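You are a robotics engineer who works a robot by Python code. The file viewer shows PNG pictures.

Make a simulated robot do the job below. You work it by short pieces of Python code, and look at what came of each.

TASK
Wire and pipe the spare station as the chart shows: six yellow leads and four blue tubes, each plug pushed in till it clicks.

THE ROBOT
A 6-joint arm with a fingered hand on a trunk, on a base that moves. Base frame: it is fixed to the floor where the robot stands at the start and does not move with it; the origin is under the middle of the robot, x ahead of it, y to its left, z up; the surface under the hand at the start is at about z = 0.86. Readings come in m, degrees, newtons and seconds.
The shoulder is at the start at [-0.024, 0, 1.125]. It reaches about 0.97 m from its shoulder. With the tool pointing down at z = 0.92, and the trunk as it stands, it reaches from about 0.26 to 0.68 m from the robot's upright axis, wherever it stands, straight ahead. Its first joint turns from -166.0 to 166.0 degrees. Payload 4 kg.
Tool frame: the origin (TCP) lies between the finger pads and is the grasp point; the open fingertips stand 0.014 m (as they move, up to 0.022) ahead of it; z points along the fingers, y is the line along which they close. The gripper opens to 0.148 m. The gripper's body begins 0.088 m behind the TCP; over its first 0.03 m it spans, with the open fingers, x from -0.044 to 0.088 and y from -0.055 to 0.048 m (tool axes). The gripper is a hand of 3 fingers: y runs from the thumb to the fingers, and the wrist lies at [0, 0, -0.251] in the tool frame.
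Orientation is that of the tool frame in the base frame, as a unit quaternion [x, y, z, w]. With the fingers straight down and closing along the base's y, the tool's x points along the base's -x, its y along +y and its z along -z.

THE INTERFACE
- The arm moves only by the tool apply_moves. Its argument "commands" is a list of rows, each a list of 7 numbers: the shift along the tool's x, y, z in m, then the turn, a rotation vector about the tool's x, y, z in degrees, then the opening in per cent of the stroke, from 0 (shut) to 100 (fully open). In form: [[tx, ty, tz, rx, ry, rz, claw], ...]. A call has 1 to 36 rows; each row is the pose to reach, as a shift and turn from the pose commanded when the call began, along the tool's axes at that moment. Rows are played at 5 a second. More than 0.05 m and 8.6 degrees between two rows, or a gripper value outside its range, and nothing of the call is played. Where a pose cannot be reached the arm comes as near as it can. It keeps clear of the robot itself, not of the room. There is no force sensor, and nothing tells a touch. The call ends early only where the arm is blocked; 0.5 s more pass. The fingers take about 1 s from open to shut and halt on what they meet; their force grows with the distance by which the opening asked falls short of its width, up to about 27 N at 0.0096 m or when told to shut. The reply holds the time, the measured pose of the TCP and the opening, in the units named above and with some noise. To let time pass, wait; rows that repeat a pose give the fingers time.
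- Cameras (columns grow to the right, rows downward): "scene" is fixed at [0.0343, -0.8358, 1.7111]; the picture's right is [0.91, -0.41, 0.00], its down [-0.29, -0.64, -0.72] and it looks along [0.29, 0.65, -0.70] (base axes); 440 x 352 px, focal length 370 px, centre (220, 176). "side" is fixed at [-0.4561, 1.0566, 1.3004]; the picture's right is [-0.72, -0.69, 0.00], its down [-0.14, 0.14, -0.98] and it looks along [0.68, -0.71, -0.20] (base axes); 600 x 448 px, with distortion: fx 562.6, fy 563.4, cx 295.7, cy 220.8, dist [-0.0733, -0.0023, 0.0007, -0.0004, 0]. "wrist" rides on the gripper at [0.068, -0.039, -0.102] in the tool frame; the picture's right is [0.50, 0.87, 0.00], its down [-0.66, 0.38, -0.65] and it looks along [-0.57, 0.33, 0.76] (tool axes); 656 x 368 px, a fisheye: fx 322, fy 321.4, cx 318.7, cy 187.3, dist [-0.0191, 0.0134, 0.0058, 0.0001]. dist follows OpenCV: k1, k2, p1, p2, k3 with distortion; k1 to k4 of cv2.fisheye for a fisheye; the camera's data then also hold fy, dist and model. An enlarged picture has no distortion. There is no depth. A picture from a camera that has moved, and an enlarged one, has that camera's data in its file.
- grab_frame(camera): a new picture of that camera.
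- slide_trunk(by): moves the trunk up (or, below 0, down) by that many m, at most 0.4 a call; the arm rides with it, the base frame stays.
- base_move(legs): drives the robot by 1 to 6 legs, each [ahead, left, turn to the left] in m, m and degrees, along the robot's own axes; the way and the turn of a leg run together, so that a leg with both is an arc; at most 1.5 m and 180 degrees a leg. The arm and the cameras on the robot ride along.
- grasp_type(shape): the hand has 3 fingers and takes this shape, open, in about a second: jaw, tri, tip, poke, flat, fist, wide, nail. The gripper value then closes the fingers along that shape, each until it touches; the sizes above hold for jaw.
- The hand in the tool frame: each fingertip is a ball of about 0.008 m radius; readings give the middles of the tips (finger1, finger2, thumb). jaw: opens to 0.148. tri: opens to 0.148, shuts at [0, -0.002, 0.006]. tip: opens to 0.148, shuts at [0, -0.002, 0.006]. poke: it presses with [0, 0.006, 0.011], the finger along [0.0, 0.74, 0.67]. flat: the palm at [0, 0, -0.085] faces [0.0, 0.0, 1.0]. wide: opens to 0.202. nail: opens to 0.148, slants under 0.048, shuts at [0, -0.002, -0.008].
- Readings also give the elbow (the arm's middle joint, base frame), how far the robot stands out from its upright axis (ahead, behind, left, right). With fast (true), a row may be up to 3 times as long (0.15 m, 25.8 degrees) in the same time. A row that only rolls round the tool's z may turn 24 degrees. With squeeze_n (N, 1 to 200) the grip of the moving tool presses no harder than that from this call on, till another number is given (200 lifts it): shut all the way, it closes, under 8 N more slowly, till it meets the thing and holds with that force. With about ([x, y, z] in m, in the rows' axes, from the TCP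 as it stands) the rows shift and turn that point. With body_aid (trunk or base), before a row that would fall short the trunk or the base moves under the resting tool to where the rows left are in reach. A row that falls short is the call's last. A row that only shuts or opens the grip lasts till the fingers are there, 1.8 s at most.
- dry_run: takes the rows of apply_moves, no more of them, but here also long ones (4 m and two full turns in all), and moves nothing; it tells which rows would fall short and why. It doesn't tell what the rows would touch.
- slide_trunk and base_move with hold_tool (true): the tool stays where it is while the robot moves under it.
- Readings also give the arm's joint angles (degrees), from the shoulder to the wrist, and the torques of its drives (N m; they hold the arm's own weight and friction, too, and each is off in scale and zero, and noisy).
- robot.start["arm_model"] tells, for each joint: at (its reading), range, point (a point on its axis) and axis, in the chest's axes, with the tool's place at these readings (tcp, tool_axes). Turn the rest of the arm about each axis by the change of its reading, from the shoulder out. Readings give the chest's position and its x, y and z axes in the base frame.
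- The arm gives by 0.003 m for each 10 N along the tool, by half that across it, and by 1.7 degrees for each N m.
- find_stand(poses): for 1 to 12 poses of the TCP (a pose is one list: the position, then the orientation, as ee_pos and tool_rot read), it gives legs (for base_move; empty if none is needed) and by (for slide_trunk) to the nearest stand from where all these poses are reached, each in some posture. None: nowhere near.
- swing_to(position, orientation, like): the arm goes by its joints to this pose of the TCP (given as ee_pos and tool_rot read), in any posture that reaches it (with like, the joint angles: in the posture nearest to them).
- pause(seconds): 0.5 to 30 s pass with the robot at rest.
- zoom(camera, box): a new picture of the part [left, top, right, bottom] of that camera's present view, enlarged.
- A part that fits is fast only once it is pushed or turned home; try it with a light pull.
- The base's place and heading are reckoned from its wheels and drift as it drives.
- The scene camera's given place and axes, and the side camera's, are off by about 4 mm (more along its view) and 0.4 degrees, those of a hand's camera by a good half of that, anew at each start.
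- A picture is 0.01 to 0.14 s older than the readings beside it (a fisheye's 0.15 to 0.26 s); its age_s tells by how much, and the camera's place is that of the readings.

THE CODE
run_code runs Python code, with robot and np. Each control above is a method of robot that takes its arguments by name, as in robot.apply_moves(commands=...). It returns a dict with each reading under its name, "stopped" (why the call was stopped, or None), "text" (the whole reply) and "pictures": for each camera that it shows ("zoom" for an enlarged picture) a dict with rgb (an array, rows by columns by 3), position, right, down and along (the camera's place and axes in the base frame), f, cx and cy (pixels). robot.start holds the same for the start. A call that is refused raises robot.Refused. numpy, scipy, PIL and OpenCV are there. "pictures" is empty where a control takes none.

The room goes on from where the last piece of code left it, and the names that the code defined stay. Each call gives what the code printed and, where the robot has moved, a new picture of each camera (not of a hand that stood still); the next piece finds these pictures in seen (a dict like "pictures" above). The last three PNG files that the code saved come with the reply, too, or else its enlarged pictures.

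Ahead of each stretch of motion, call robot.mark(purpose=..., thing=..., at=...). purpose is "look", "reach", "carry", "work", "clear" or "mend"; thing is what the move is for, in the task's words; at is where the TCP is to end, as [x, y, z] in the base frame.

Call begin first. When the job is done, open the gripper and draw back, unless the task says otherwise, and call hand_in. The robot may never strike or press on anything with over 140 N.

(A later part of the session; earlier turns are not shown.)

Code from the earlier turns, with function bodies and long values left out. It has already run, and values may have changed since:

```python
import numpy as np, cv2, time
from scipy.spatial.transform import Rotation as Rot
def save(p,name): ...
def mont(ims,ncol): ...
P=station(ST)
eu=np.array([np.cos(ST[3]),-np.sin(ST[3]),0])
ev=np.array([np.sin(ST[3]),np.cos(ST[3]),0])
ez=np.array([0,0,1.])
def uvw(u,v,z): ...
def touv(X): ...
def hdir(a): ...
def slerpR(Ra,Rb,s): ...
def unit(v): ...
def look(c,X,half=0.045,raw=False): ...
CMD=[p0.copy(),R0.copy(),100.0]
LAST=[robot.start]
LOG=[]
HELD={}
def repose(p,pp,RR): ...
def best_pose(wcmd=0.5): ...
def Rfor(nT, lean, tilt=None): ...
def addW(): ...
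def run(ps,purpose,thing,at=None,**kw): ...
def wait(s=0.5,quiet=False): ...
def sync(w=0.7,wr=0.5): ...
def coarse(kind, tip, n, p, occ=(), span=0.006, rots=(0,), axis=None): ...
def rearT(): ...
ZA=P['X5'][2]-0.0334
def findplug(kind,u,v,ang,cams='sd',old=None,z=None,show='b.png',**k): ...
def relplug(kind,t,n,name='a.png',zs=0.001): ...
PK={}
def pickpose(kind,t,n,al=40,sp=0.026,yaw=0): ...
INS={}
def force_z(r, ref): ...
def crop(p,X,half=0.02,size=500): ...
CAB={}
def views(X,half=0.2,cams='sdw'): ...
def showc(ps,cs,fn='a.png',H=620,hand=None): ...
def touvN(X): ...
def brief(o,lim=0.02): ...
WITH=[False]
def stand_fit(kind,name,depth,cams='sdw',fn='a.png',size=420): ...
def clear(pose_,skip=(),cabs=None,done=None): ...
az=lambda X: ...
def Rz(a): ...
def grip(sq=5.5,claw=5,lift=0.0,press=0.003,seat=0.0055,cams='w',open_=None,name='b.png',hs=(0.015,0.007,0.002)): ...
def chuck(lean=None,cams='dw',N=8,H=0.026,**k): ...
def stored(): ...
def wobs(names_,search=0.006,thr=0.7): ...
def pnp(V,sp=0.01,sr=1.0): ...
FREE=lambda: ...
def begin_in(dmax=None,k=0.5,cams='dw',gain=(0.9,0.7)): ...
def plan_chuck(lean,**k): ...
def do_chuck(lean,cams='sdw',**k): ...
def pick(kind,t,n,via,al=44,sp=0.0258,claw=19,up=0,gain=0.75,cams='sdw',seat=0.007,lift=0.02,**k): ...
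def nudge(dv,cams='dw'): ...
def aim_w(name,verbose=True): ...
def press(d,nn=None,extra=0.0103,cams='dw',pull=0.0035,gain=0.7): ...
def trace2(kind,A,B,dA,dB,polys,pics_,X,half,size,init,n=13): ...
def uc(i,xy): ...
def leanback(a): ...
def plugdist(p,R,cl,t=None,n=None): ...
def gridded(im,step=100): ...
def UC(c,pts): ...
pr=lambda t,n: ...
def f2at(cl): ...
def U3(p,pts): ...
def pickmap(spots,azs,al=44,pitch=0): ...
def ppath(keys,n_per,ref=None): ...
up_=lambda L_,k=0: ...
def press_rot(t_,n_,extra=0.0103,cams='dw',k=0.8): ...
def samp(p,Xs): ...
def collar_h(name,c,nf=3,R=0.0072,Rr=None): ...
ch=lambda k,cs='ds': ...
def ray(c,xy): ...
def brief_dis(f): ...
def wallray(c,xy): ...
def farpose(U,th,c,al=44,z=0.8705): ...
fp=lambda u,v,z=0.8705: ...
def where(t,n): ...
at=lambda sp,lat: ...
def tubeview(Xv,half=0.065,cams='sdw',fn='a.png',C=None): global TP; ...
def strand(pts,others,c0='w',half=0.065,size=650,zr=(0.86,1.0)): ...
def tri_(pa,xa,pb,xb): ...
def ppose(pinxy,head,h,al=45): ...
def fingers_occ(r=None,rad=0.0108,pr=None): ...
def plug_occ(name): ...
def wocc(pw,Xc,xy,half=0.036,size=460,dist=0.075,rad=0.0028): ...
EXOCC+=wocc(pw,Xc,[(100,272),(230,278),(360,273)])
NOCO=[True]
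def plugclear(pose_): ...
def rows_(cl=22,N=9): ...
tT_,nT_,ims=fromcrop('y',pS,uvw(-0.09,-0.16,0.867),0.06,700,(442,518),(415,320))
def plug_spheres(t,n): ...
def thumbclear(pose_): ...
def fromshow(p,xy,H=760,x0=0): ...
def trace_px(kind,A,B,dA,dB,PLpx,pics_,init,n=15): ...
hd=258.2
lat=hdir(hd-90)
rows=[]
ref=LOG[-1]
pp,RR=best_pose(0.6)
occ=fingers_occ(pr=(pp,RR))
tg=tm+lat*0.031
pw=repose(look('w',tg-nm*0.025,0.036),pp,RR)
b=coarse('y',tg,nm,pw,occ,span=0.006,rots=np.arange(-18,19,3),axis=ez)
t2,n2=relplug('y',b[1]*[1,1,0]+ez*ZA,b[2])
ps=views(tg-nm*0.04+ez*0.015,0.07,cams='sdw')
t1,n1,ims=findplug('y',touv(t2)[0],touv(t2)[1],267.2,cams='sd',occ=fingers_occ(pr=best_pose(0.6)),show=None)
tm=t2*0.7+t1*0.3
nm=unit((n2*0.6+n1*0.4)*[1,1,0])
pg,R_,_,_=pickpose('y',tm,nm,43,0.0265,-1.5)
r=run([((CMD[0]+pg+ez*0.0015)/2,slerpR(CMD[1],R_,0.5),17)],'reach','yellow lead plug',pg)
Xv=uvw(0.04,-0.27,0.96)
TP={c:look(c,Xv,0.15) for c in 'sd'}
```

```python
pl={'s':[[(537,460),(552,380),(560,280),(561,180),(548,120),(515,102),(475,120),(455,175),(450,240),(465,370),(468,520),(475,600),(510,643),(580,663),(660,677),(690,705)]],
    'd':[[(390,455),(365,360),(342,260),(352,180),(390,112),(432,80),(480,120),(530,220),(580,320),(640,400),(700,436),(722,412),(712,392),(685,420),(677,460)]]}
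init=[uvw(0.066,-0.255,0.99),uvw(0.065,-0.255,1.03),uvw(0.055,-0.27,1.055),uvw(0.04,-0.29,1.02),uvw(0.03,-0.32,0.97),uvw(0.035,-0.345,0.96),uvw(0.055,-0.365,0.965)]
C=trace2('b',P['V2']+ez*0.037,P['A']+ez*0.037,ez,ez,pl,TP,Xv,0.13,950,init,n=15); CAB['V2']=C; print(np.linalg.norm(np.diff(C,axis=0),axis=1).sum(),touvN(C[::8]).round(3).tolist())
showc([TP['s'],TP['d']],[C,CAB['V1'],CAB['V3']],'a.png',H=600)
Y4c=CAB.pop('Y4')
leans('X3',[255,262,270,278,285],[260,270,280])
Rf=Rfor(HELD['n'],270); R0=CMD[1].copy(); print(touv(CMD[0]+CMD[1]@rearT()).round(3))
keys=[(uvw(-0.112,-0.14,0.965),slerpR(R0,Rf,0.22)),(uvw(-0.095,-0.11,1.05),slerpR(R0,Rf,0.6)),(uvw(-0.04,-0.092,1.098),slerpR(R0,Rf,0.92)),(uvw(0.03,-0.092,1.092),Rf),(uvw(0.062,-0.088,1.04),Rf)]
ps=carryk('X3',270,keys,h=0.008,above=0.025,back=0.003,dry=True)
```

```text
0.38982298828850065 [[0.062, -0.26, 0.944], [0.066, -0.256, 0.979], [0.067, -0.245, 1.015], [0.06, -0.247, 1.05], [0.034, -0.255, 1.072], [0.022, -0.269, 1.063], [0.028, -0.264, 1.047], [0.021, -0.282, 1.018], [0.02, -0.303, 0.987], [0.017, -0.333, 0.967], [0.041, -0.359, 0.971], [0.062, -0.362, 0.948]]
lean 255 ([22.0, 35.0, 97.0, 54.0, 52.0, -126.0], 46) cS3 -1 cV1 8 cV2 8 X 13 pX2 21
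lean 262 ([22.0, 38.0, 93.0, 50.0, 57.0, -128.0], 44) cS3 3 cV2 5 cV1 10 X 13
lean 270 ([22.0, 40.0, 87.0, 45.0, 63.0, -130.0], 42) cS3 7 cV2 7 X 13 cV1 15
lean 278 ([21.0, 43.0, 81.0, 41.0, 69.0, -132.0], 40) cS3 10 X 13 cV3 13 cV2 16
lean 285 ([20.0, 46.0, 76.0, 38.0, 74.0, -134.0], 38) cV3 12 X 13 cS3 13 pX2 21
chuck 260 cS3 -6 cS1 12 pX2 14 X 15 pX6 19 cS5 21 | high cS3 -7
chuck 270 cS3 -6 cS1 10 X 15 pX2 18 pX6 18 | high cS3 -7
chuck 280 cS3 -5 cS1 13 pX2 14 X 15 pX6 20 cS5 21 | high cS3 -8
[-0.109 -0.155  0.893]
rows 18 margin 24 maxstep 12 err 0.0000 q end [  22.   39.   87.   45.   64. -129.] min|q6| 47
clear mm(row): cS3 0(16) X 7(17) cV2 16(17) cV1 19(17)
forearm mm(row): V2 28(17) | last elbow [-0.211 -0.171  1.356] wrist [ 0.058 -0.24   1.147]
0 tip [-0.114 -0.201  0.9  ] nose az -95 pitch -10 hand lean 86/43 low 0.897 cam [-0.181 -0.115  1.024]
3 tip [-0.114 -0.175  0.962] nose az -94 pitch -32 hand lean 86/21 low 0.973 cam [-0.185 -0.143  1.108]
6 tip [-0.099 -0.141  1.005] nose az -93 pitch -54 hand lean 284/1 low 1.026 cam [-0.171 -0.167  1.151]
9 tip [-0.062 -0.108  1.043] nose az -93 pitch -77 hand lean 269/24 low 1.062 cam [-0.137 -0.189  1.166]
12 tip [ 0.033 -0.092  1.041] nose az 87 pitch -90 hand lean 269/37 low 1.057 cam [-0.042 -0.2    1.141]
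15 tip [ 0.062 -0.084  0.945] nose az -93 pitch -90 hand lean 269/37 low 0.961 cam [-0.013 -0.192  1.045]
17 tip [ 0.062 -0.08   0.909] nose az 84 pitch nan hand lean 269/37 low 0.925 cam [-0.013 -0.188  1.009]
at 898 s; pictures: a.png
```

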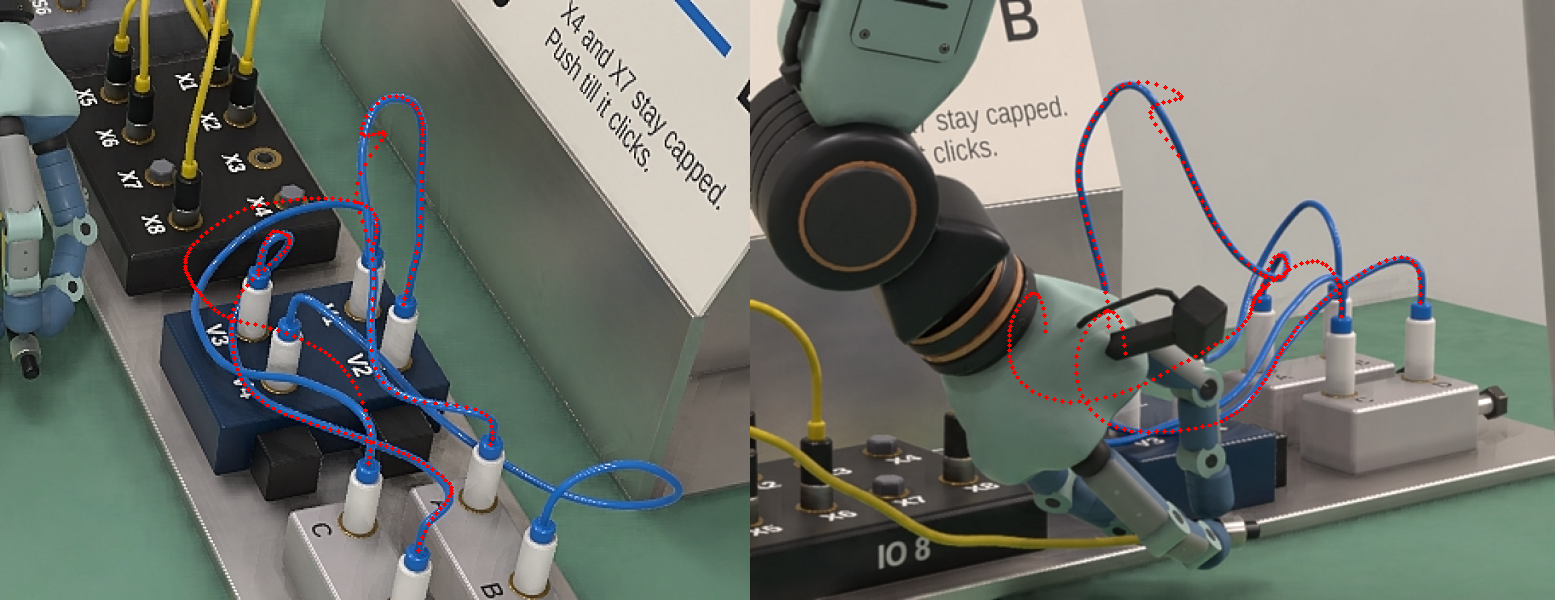

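```python
NOCO[0]=True
EXOCC[:]=[(P['X6']+ez*0.002,P['X6']+ez*0.028,0.0088),(P['X6']+ez*0.03,P['X6']+ez*0.038,0.0058),(P['X6']+ez*0.04,P['X6']+ez*0.07,0.0045)]
r=carryk('X3',270,keys,h=0.008,above=0.025,back=0.003,cams='dw')
ps=views(uvw(0.04,-0.02,0.99),0.19,cams='sdw'); showc(ps,[],fn='b.png')
```

```text
rows 18 margin 24 maxstep 12 err 0.0000 q end [  22.   39.   87.   45.   64. -129.] min|q6| 47
t 902.2 stop None uvz [ 0.0614 -0.0902  0.9462] err(world mm) [-0.5 -1.5 -0.8] rot [ 0.03 -0.   -0.11] gap 0.0141
  tips [[13.0, 5.3, 4.6], [-12.9, 4.8, 4.8], [0.0, -8.5, 3.3]] q [21.8, 39.4, 0.0, 86.9, 44.7, 63.8, -129.0] tq [-0.34, -21.86, 0.09, -5.78, 0.54, 0.42, -0.05]
tip [  1.5 -15.8  35.6] alpha 36.5 side 1.9 tilt 1.5 sp 28.0 off [ 0.2 -1.2 -0.9] [(72, 78, 0.01), (105, 125, 0.05)] score [3.7] shifts [[0.1, 0.2, -0.4], [0.0, -0.0, 0.0]]
[('d', 0.29, [0.5, 0.5, -0.0], [-2.0, -0.4, 7.7]), ('w', 0.85, [0.1, 0.2, 0.3], [-1.8, -0.3, 7.8])]
tip - socket (u,v,z mm) [-1.82 -0.67  7.83] sd [0.21 0.19 0.21]
at 903 s; pictures: scene, wrist, side, a.png, b.png
```

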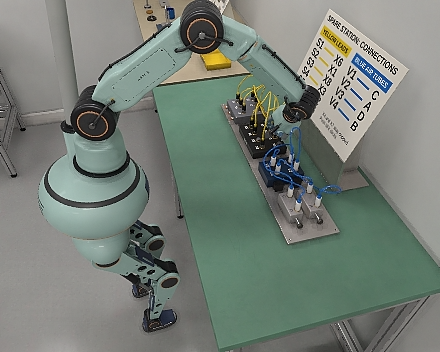

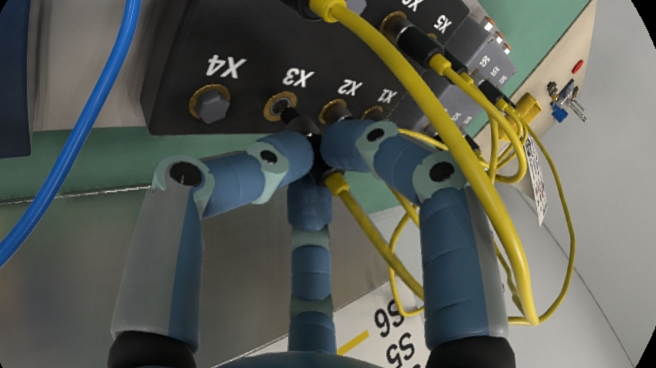

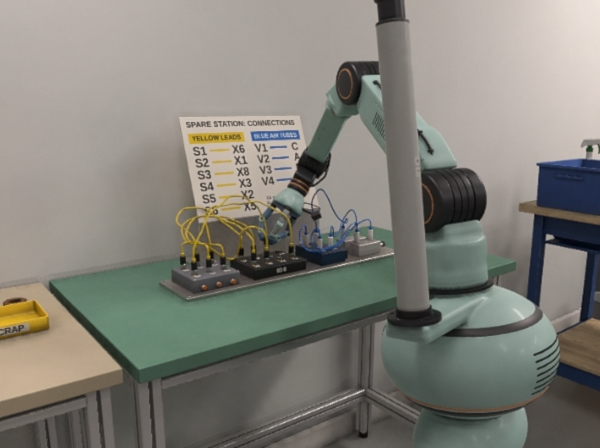

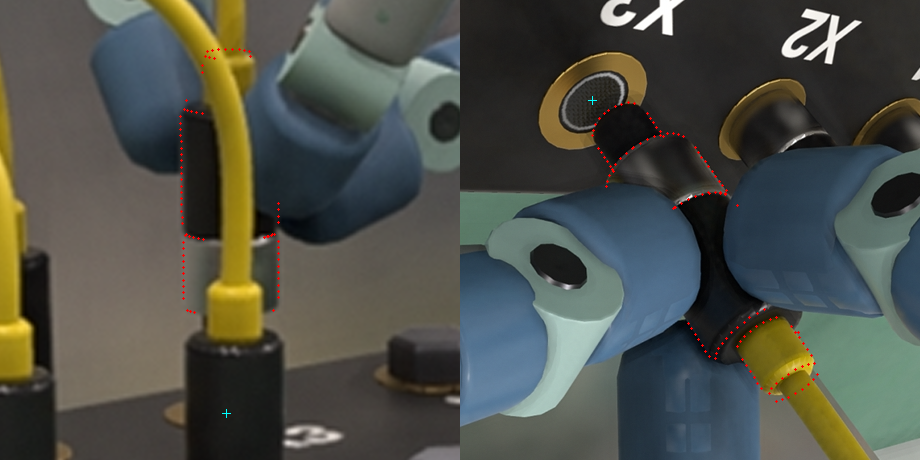

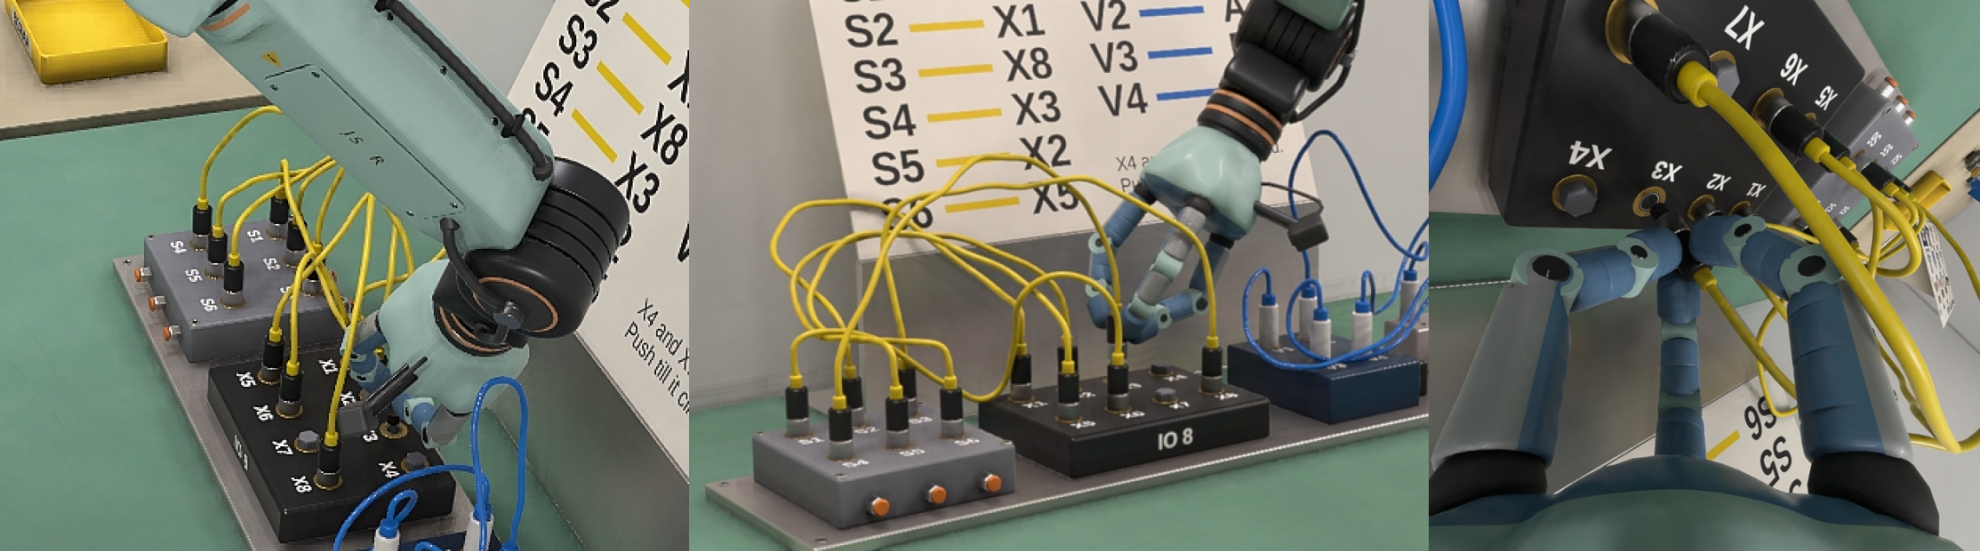

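```python
square(h=0.003,cams='sdw')
```

```text
rows 2 margin 42 maxstep 1 err 0.0000 q end [  21.   39.   88.   45.   62. -130.] min|q6| 62
t 903.4 stop None uvz [ 0.0621 -0.0868  0.9422] err(world mm) [-0.3  1.1  0.1] rot [ 0.    0.07 -0.07] gap 0.0142
  tips [[13.0, 5.3, 4.6], [-12.9, 4.8, 4.8], [0.0, -8.5, 3.3]] q [21.3, 39.2, 0.0, 87.8, 45.2, 62.0, -130.0] tq [0.5, -21.77, 0.36, -5.96, 0.46, 0.38, -0.01]
tip [  1.5 -15.9  35.5] alpha 36.7 side 2.1 tilt 0.3 sp 28.0 off [ 0.2 -1.2 -0.9] [(74, 112, 0.03), (64, 66, 0.01), (106, 125, 0.06)] score [3.8] shifts [[0.7, -0.3, 0.3], [0.2, 0.2, 0.1], [0.0, -0.0, -0.0]]
[('s', 0.8, [-0.1, 0.0, -0.0], [1.0, 0.6, 3.9]), ('d', 0.29, [0.6, 0.6, 0.1], [-0.1, 0.6, 3.6]), ('w', 0.82, [-0.7, 0.4, -0.2], [0.9, 0.5, 3.8])]
tip - socket (u,v,z mm) [0.95 0.89 3.69] sd [0.2  0.23 0.24]
at 904 s; pictures: scene, wrist, side, a.png
```

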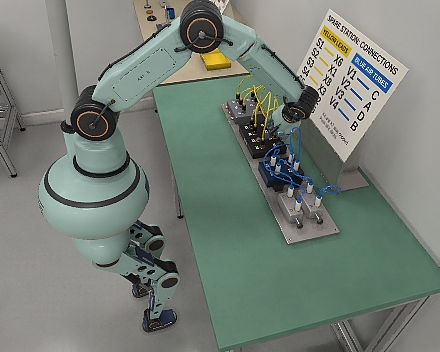

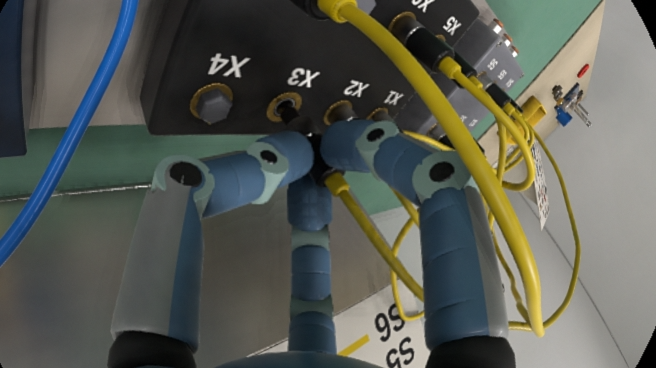

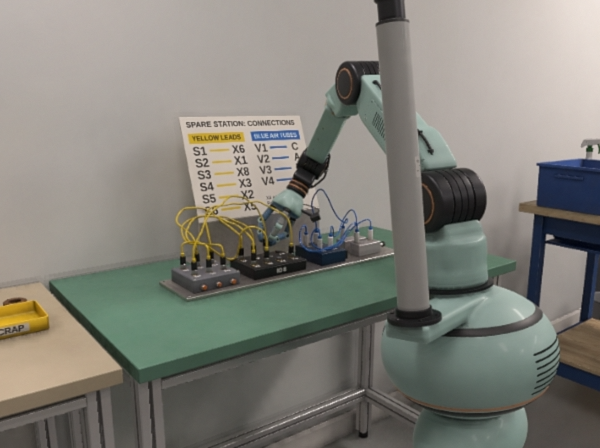

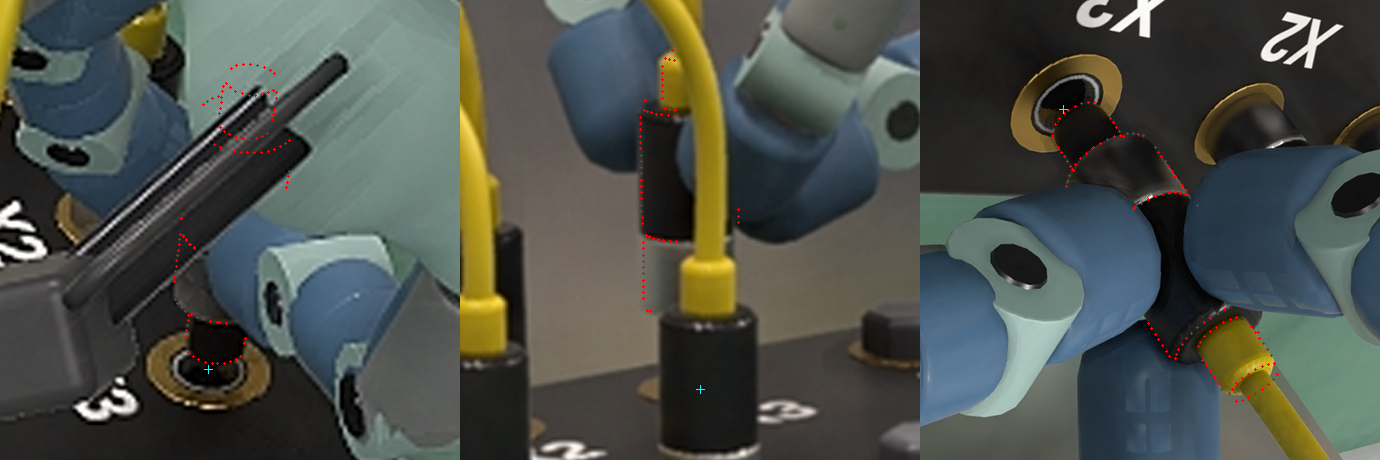

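```python
d,nn=begin_in(dmax=0.0059,cams='sdw',k=0.7,gain=(0.88,0.88))
```

```text
rows 7 margin 41 maxstep 1 err 0.0000 q end [  21.   40.   88.   46.   61. -131.] min|q6| 61
t 905.5 stop None uvz [ 0.0614 -0.089   0.933 ] err(world mm) [-0.1 -0.5  0.5] rot [ 0.05  0.26 -0.05] gap 0.0141
  tips [[11.9, 5.2, 4.2], [-12.9, 4.8, 4.8], [-0.1, -7.4, 3.7]] q [21.4, 40.1, 0.0, 87.9, 45.6, 61.2, -130.9] tq [0.49, -19.48, -0.14, -4.94, 0.13, 0.01, -0.03]
force [-0.6  0.   3.9]
tip [  1.7 -15.1  33.4] alpha 38.8 side 2.2 tilt 2.2 sp 25.8 off [ 0.4 -0.7 -0.6] [(64, 109, 0.1), (49, 49, 0.08), (106, 117, 0.08)] score [3.4] shifts [[0.6, -0.3, -0.3], [1.3, 0.9, 0.6], [-0.0, -0.0, -0.0]]
[('s', 0.45, [-0.0, -0.1, -0.1], [-0.5, -1.0, -3.9]), ('d', 0.29, [0.5, 0.6, -0.0], [-0.3, -0.4, -3.0]), ('w', 0.77, [-1.1, -0.5, -1.6], [0.0, -0.2, -2.0])]
tip - socket (u,v,z mm) [-0.01 -0.3  -2.56] sd [0.2  0.19 0.2 ]
depth 2.67 top leans (u,v deg) [1.1 2.3] [(61, 102, 0.14), (60, 61, 0.01), (106, 111, 0.11)] [[-0.0, -0.0, -0.0], [-0.0, -0.0, 0.0], [-0.3, 0.5, -2.1]]
at 906 s; pictures: scene, wrist, side, a.png
```

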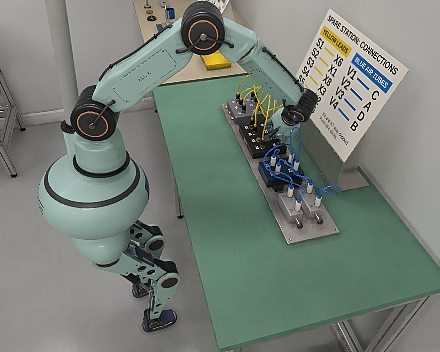

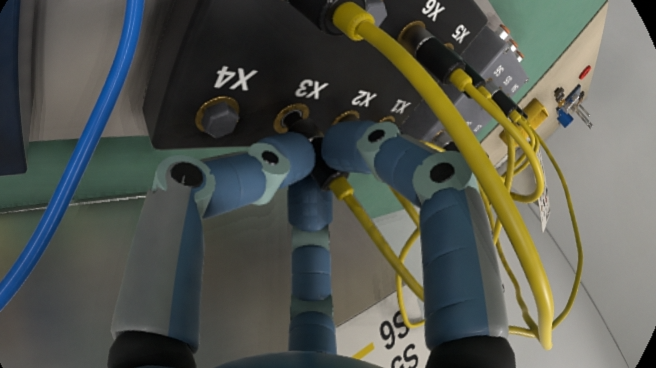

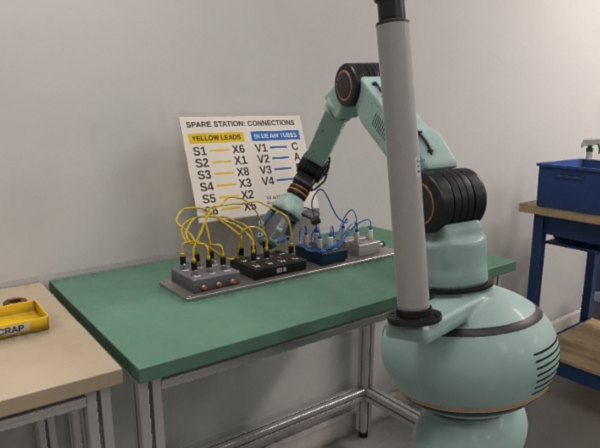

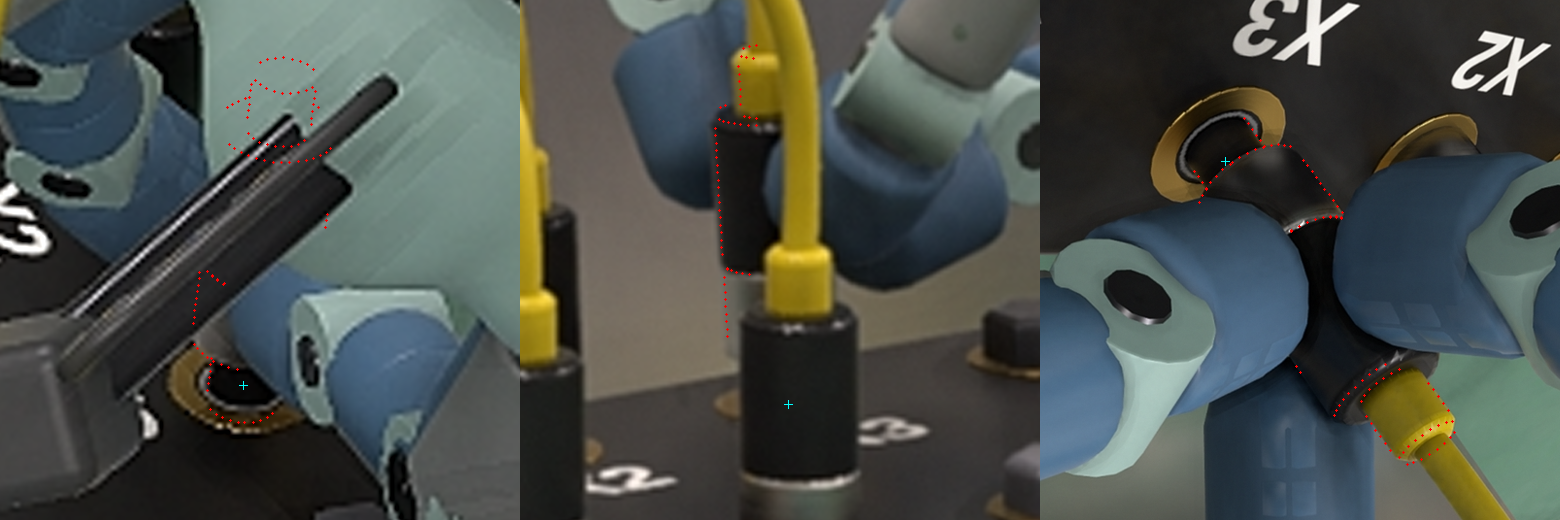

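```python
ps=stand_up(270,H=0.0235,dry=True)
```

```text
g0 [-0.7  8.4  5. ] h0 25.6
rows 9 margin 41 maxstep 7 err 0.0000 q end [  5.  34.  88.   1.  50. -87.] min|q6| 50
clear mm(row): cS3 -6(8) cV2 4(0) X 5(0) cS1 11(10) cV1 13(0) pX6 18(10) pX2 19(6)
at 906 s; pictures: none, as the robot has not moved
```

```python
d,nn=stand_up(270,H=0.0238,cams='sdw')
ps=views(uvw(0.05,-0.05,0.99),0.13,cams='sdw'); showc(ps,[],fn='b.png')
```

```text
g0 [-0.7  8.4  5. ] h0 25.6
rows 9 margin 41 maxstep 7 err 0.0000 q end [  5.  34.  88.   1.  50. -87.] min|q6| 50
t 908.4 stop None uvz [ 0.0637 -0.0816  0.9371] err(world mm) [ 1.6 -0.6  0.1] rot [0.12 0.11 0.14] gap 0.0198
  tips [[13.9, 6.7, 3.0], [-13.5, 5.2, 4.5], [-0.7, -14.6, 4.3]] q [5.5, 34.4, 0.0, 87.6, 1.2, 50.6, -87.1] tq [-0.29, -20.04, -0.12, -5.84, -0.11, -0.05, 0.05]
depth 2.07 top leans (u,v deg) [1.9 1.6] [(138, 142, 0.09), (40, 40, 0.09), (133, 151, 0.12)] [[0.0, -0.0, 0.0], [-0.0, -0.0, -0.0], [-1.1, -0.1, -0.5]]
axis in hand [-0.4  2.3]
at 908 s; pictures: scene, wrist, side, a.png, b.png
```

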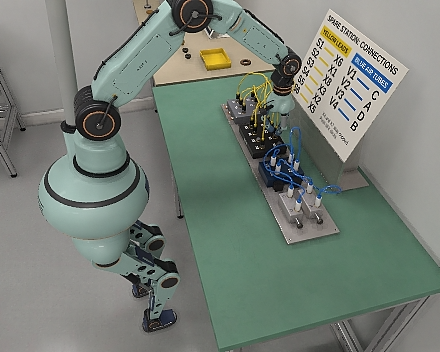

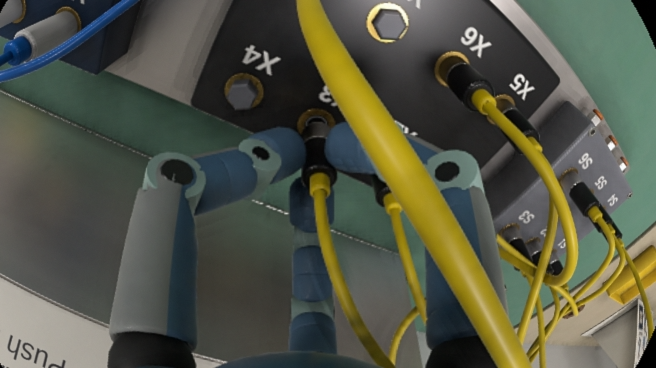

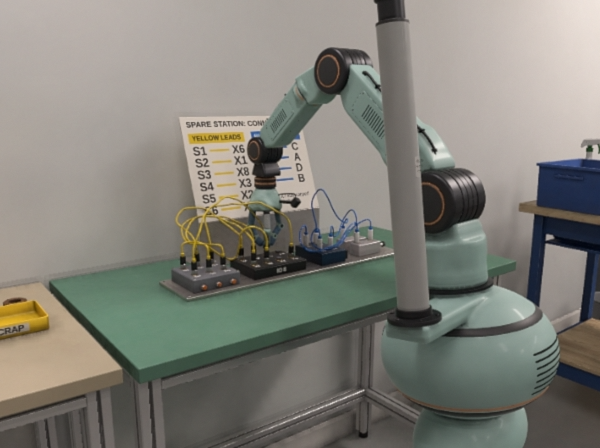

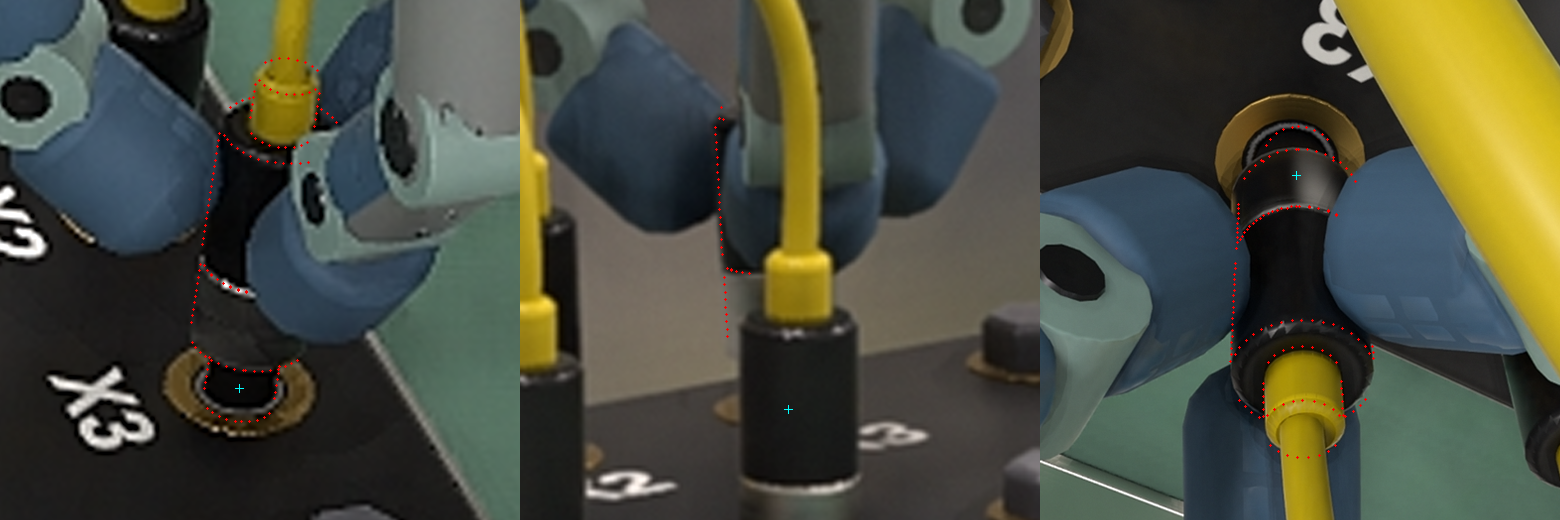

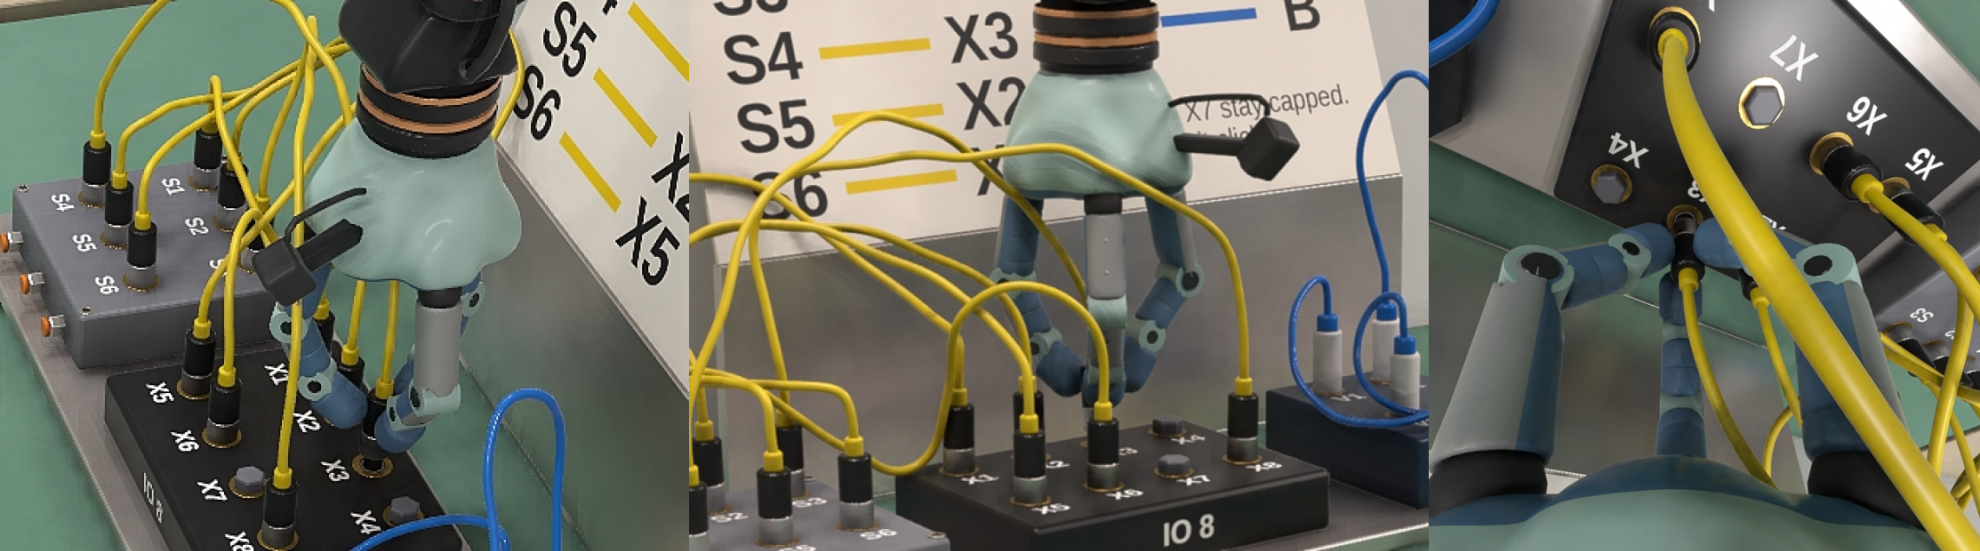

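```python
d,nn=shut_c(k=0.4); print(LAST[0]['fingertips'])
```

```text
t 909.8 stop None uvz [ 0.0619 -0.0805  0.9371] err(world mm) [-0.3  0.1  0.1] rot [ 0.23 -0.02  0.14] gap 0.013
  tips [[13.1, 6.7, 5.6], [-11.7, 5.9, 5.2], [-0.4, -7.8, 3.7]] q [5.4, 34.3, 0.0, 87.8, 1.1, 50.5, -87.0] tq [0.07, -21.33, 0.11, -6.59, 0.06, 0.08, 0.07]
depth 2.05 top leans (u,v deg) [0.5 1.6] [(110, 129, 0.12), (29, 29, 0.09), (61, 106, 0.16)] [[0.0, 0.0, 0.0], [-0.0, 0.0, -0.0], [-1.8, -1.4, -2.2]]
axis in hand [-0.2  1.4]
[[0.0131, 0.0067, 0.0056], [-0.0117, 0.0059, 0.0052], [-0.0004, -0.0078, 0.0037]]
at 910 s; pictures: scene, wrist, side, b.png
```

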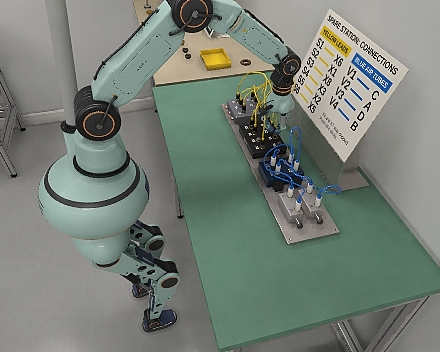

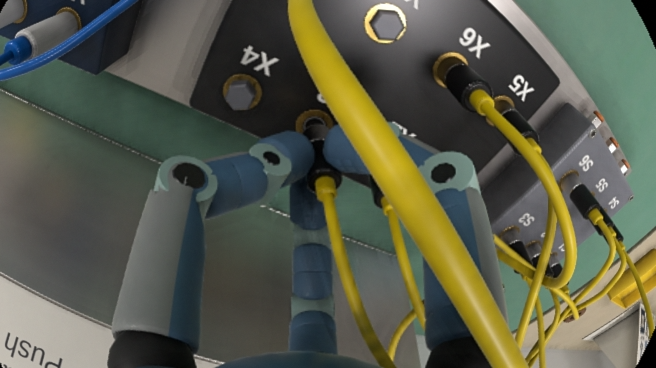

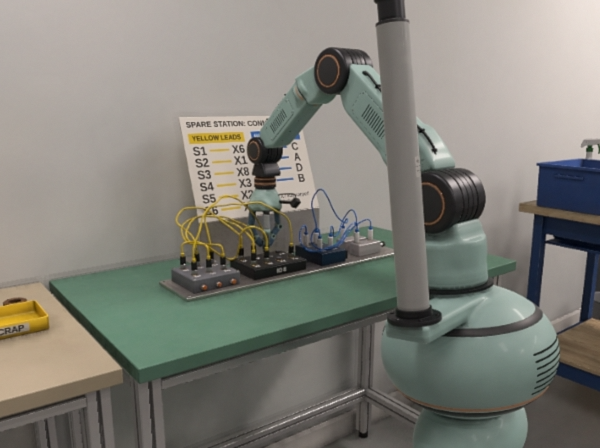

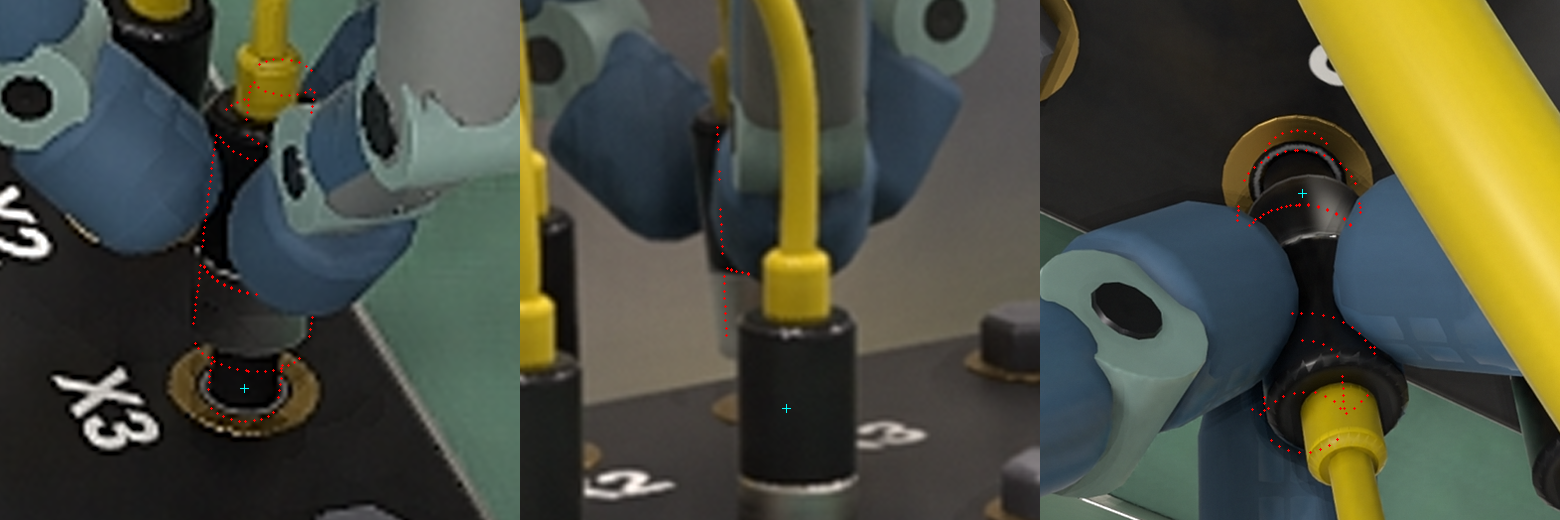

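```python
d,nn=stand_fit('y','X3',0.0012,cams='sdw',size=620,n0=-ez-ev*0.14-eu*0.01); INS.update(d=d,nn=nn)
pp,RR=best_pose(0.6); t=P['X3']+nn*d; tT=RR.T@(t-pp); nT=RR.T@nn; INS['xy']=(tT-nT*(tT[2]-0.006)/nT[2])[:2]; print('axis in hand',(INS['xy']*1000).round(1),'grip above tip %.1f'%((tT[2]-0.0055)/nT[2]*1000))
```

```text
depth 0.78 top leans (u,v deg) [0.5 7.1] [(117, 125, 0.01), (55, 55, 0.02), (112, 116, 0.1)] [[0.0, -0.0, 0.0], [-0.0, -0.0, -0.0], [-0.5, -0.8, -1.3]]
axis in hand [-0.3  4.3] grip above tip 32.1
at 910 s; pictures: a.png
```

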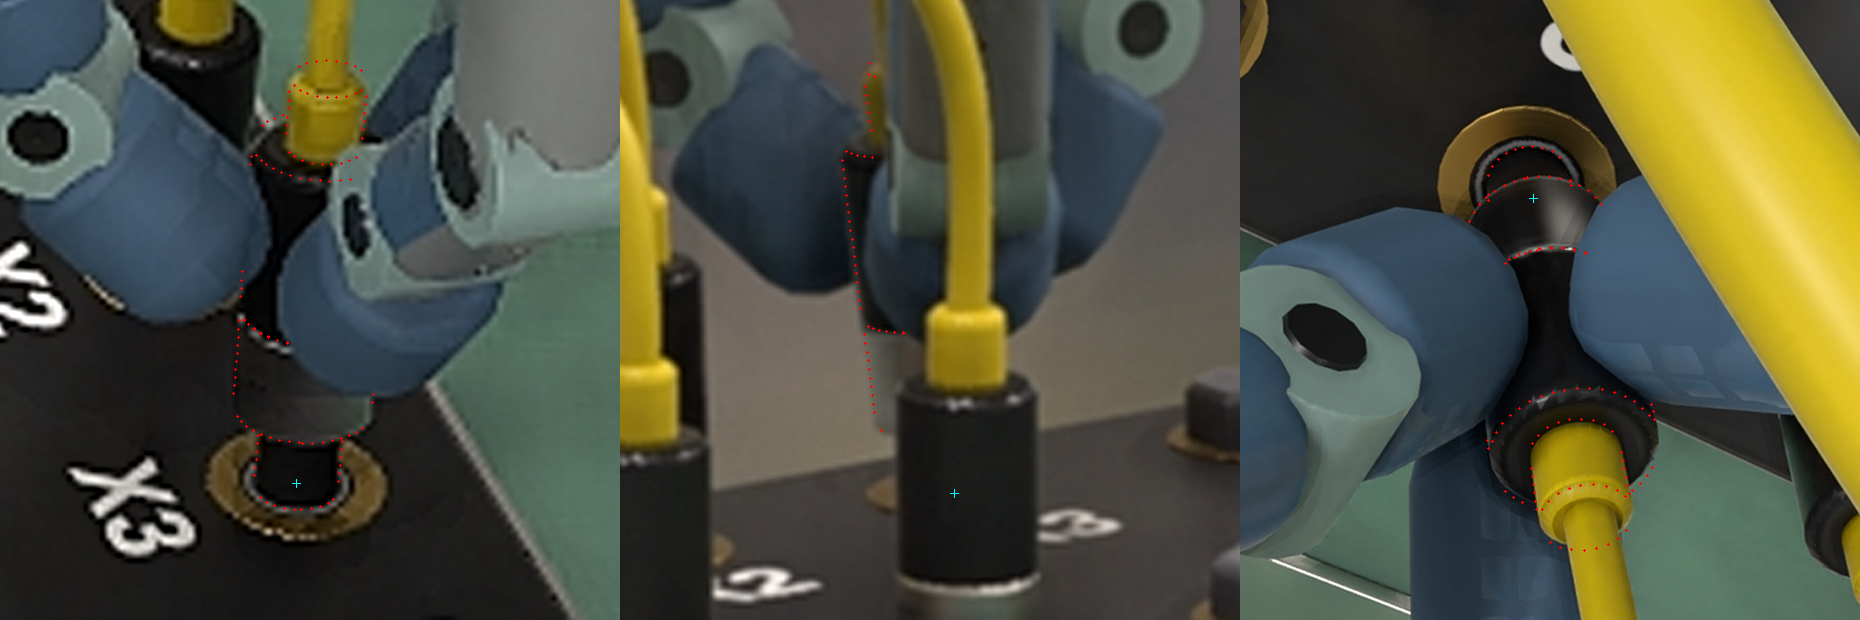

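```python
t_=P['X3']+nn*d; p0,R0=CMD[0].copy(),CMD[1].copy(); rv=np.cross(nn,-ez)*0.9; rows=[]
for dz,f_ in ((0.0001,0.5),(0.0005,0.9),(0.0015,1),(0.003,1),(0.0043,1),(0.0045,1)):
    Q_=Rot.from_rotvec(rv*f_).as_matrix(); rows.append((t_+Q_@(p0-t_)-ez*dz,Q_@R0,2))
r=run(rows,'work','yellow lead plug into X3'); print('force',force_z(r,INS['ref'])); wait(0.5,True); sync(0.25,0.25)
d,nn=stand_fit('y','X3',0.003,cams='sdw',size=620,n0=-ez-ev*0.025); INS.update(d=d,nn=nn)
pp,RR=best_pose(0.6); t=P['X3']+nn*d; tT=RR.T@(t-pp); nT=RR.T@nn; INS['xy']=(tT-nT*(tT[2]-0.006)/nT[2])[:2]; print('axis in hand',(INS['xy']*1000).round(1),'grip above tip %.1f'%((tT[2]-0.0055)/nT[2]*1000))
```

```text
rows 6 margin 58 maxstep 4 err 0.0000 q end [  9.  34.  89.  10.  49. -96.] min|q6| 49
t 911.3 stop None uvz [ 0.0618 -0.0838  0.933 ] err(world mm) [0.1 0.9 0.8] rot [-0.12 -0.03  0.12] gap 0.0128
  tips [[13.1, 6.7, 5.6], [-11.7, 5.9, 5.2], [-0.4, -7.8, 3.7]] q [8.6, 34.3, 0.0, 88.9, 9.8, 49.1, -95.9] tq [0.42, -18.26, 0.42, -5.35, 0.0, 0.02, 0.07]
force [0.1 0.1 2.3]
depth 3.74 top leans (u,v deg) [-0.1  0.5] [(119, 119, 0.13), (50, 50, 0.01), (103, 106, 0.11)] [[0.0, -0.0, 0.0], [-0.0, -0.0, -0.0], [-0.6, -0.1, -1.6]]
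axis in hand [-0.1  3.8] grip above tip 30.8
at 912 s; pictures: scene, wrist, side, a.png
```

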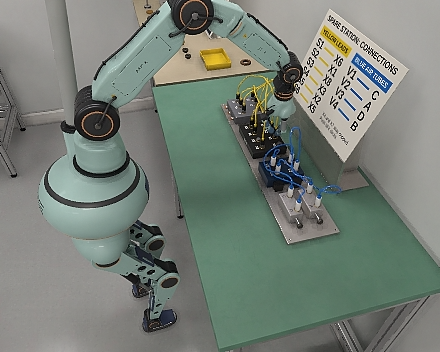

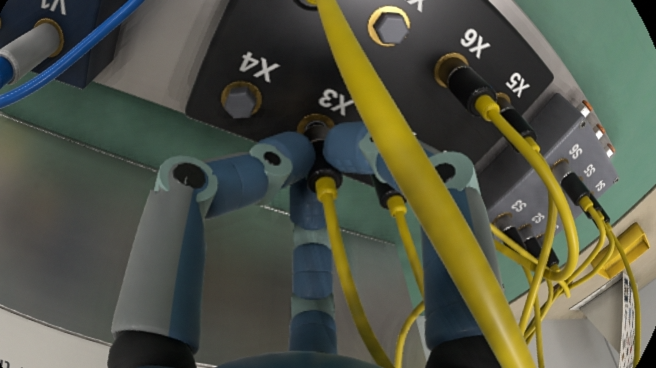

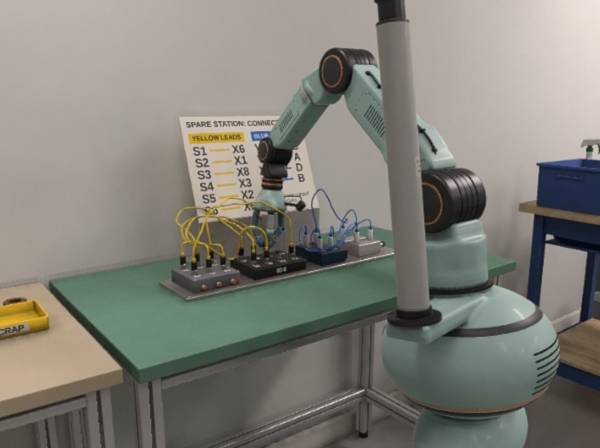

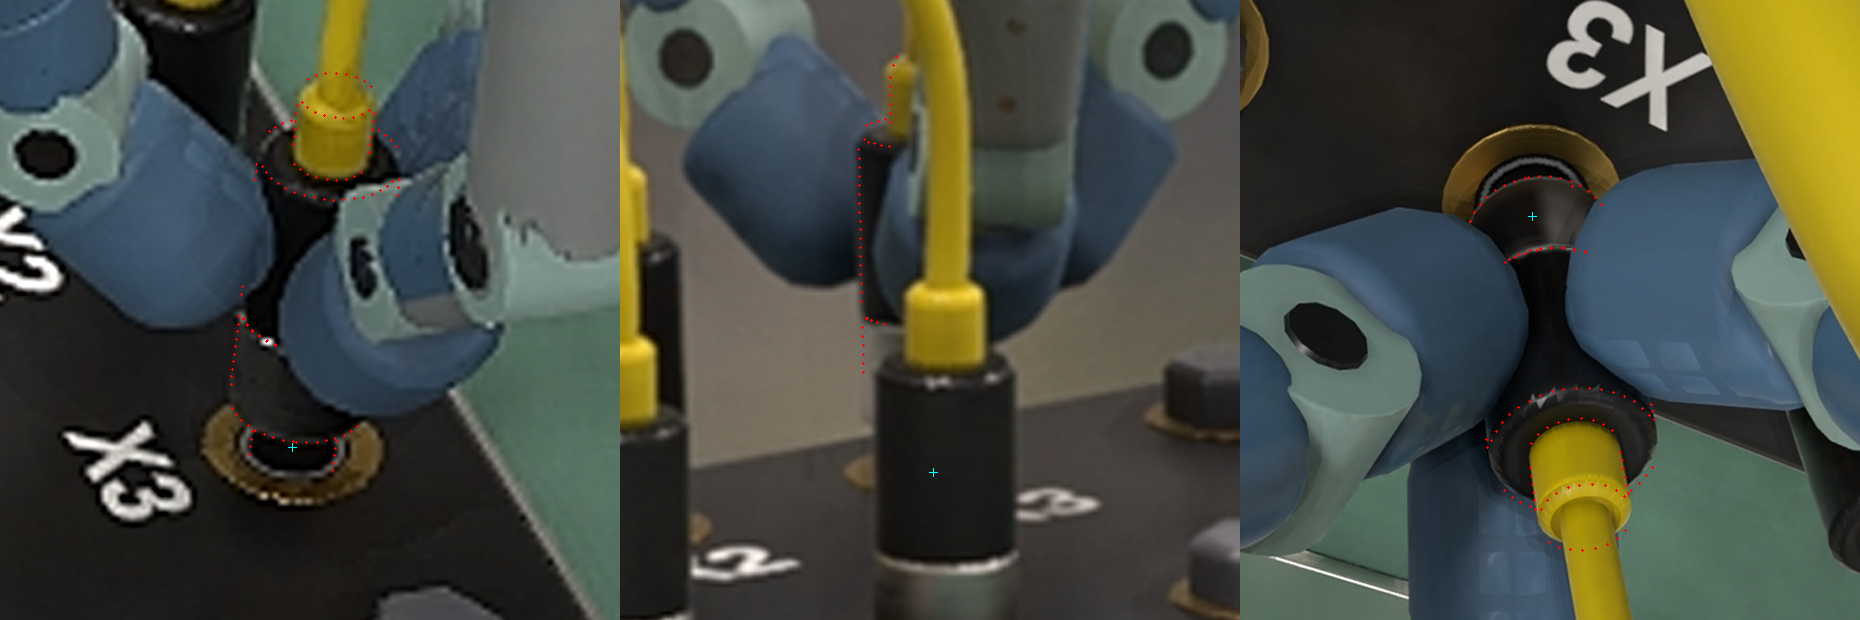

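```python
out=press(d,nn,extra=0.0092,cams='sdw',gain=0.5); print(out, LAST[0]['fingertips'])
```

```text
t 913.5 stop None uvz [ 0.0612 -0.0855  0.9249] err(world mm) [-0.8 -0.7  7.9] rot [ 0.   -0.26  0.07] gap 0.0136
  tips [[13.0, 7.5, 3.7], [-11.0, 5.7, 3.8], [0.4, -7.3, 3.7]] q [8.7, 35.0, 0.0, 89.2, 10.2, 47.9, -96.4] tq [-0.01, -9.39, -0.16, -0.56, -0.43, -0.41, -0.01]
push force [-1.3  0.4 19.6] hand moved 8.1
depth 10.41 top leans (u,v deg) [-0.3 -0.7] [(105, 106, 0.14), (28, 28, 0.01), (92, 105, 0.09)] [[0.0, -0.0, 0.0], [0.0, 0.0, -0.0], [-2.6, -0.9, -3.3]]
t 915.1 stop None uvz [ 0.0633 -0.0847  0.927 ] err(world mm) [ 1.4 -0.3 -1.5] rot [-0.09 -0.02  0.09] gap 0.0131
  tips [[13.0, 7.5, 3.7], [-12.4, 5.5, 5.0], [0.0, -8.2, 3.8]] q [8.6, 34.8, 0.0, 89.2, 9.8, 48.4, -96.0] tq [-0.05, -22.64, -0.33, -7.38, 0.06, 0.19, 0.11]
pull force [ 0.7 -0.2 -5.6]
depth 9.98 top leans (u,v deg) [-0.4 -0.1] [(111, 111, 0.01), (28, 28, 0.01), (92, 100, 0.08)] [[0.0, -0.0, 0.0], [0.0, 0.0, -0.0], [0.5, 0.0, -0.6]]
(np.float64(0.010412253945040972), np.float64(0.009975340131174404)) [[0.013, 0.0075, 0.0037], [-0.0124, 0.0055, 0.005], [0.0, -0.0082, 0.0038]]
at 915 s; pictures: scene, wrist, side, a.png
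```

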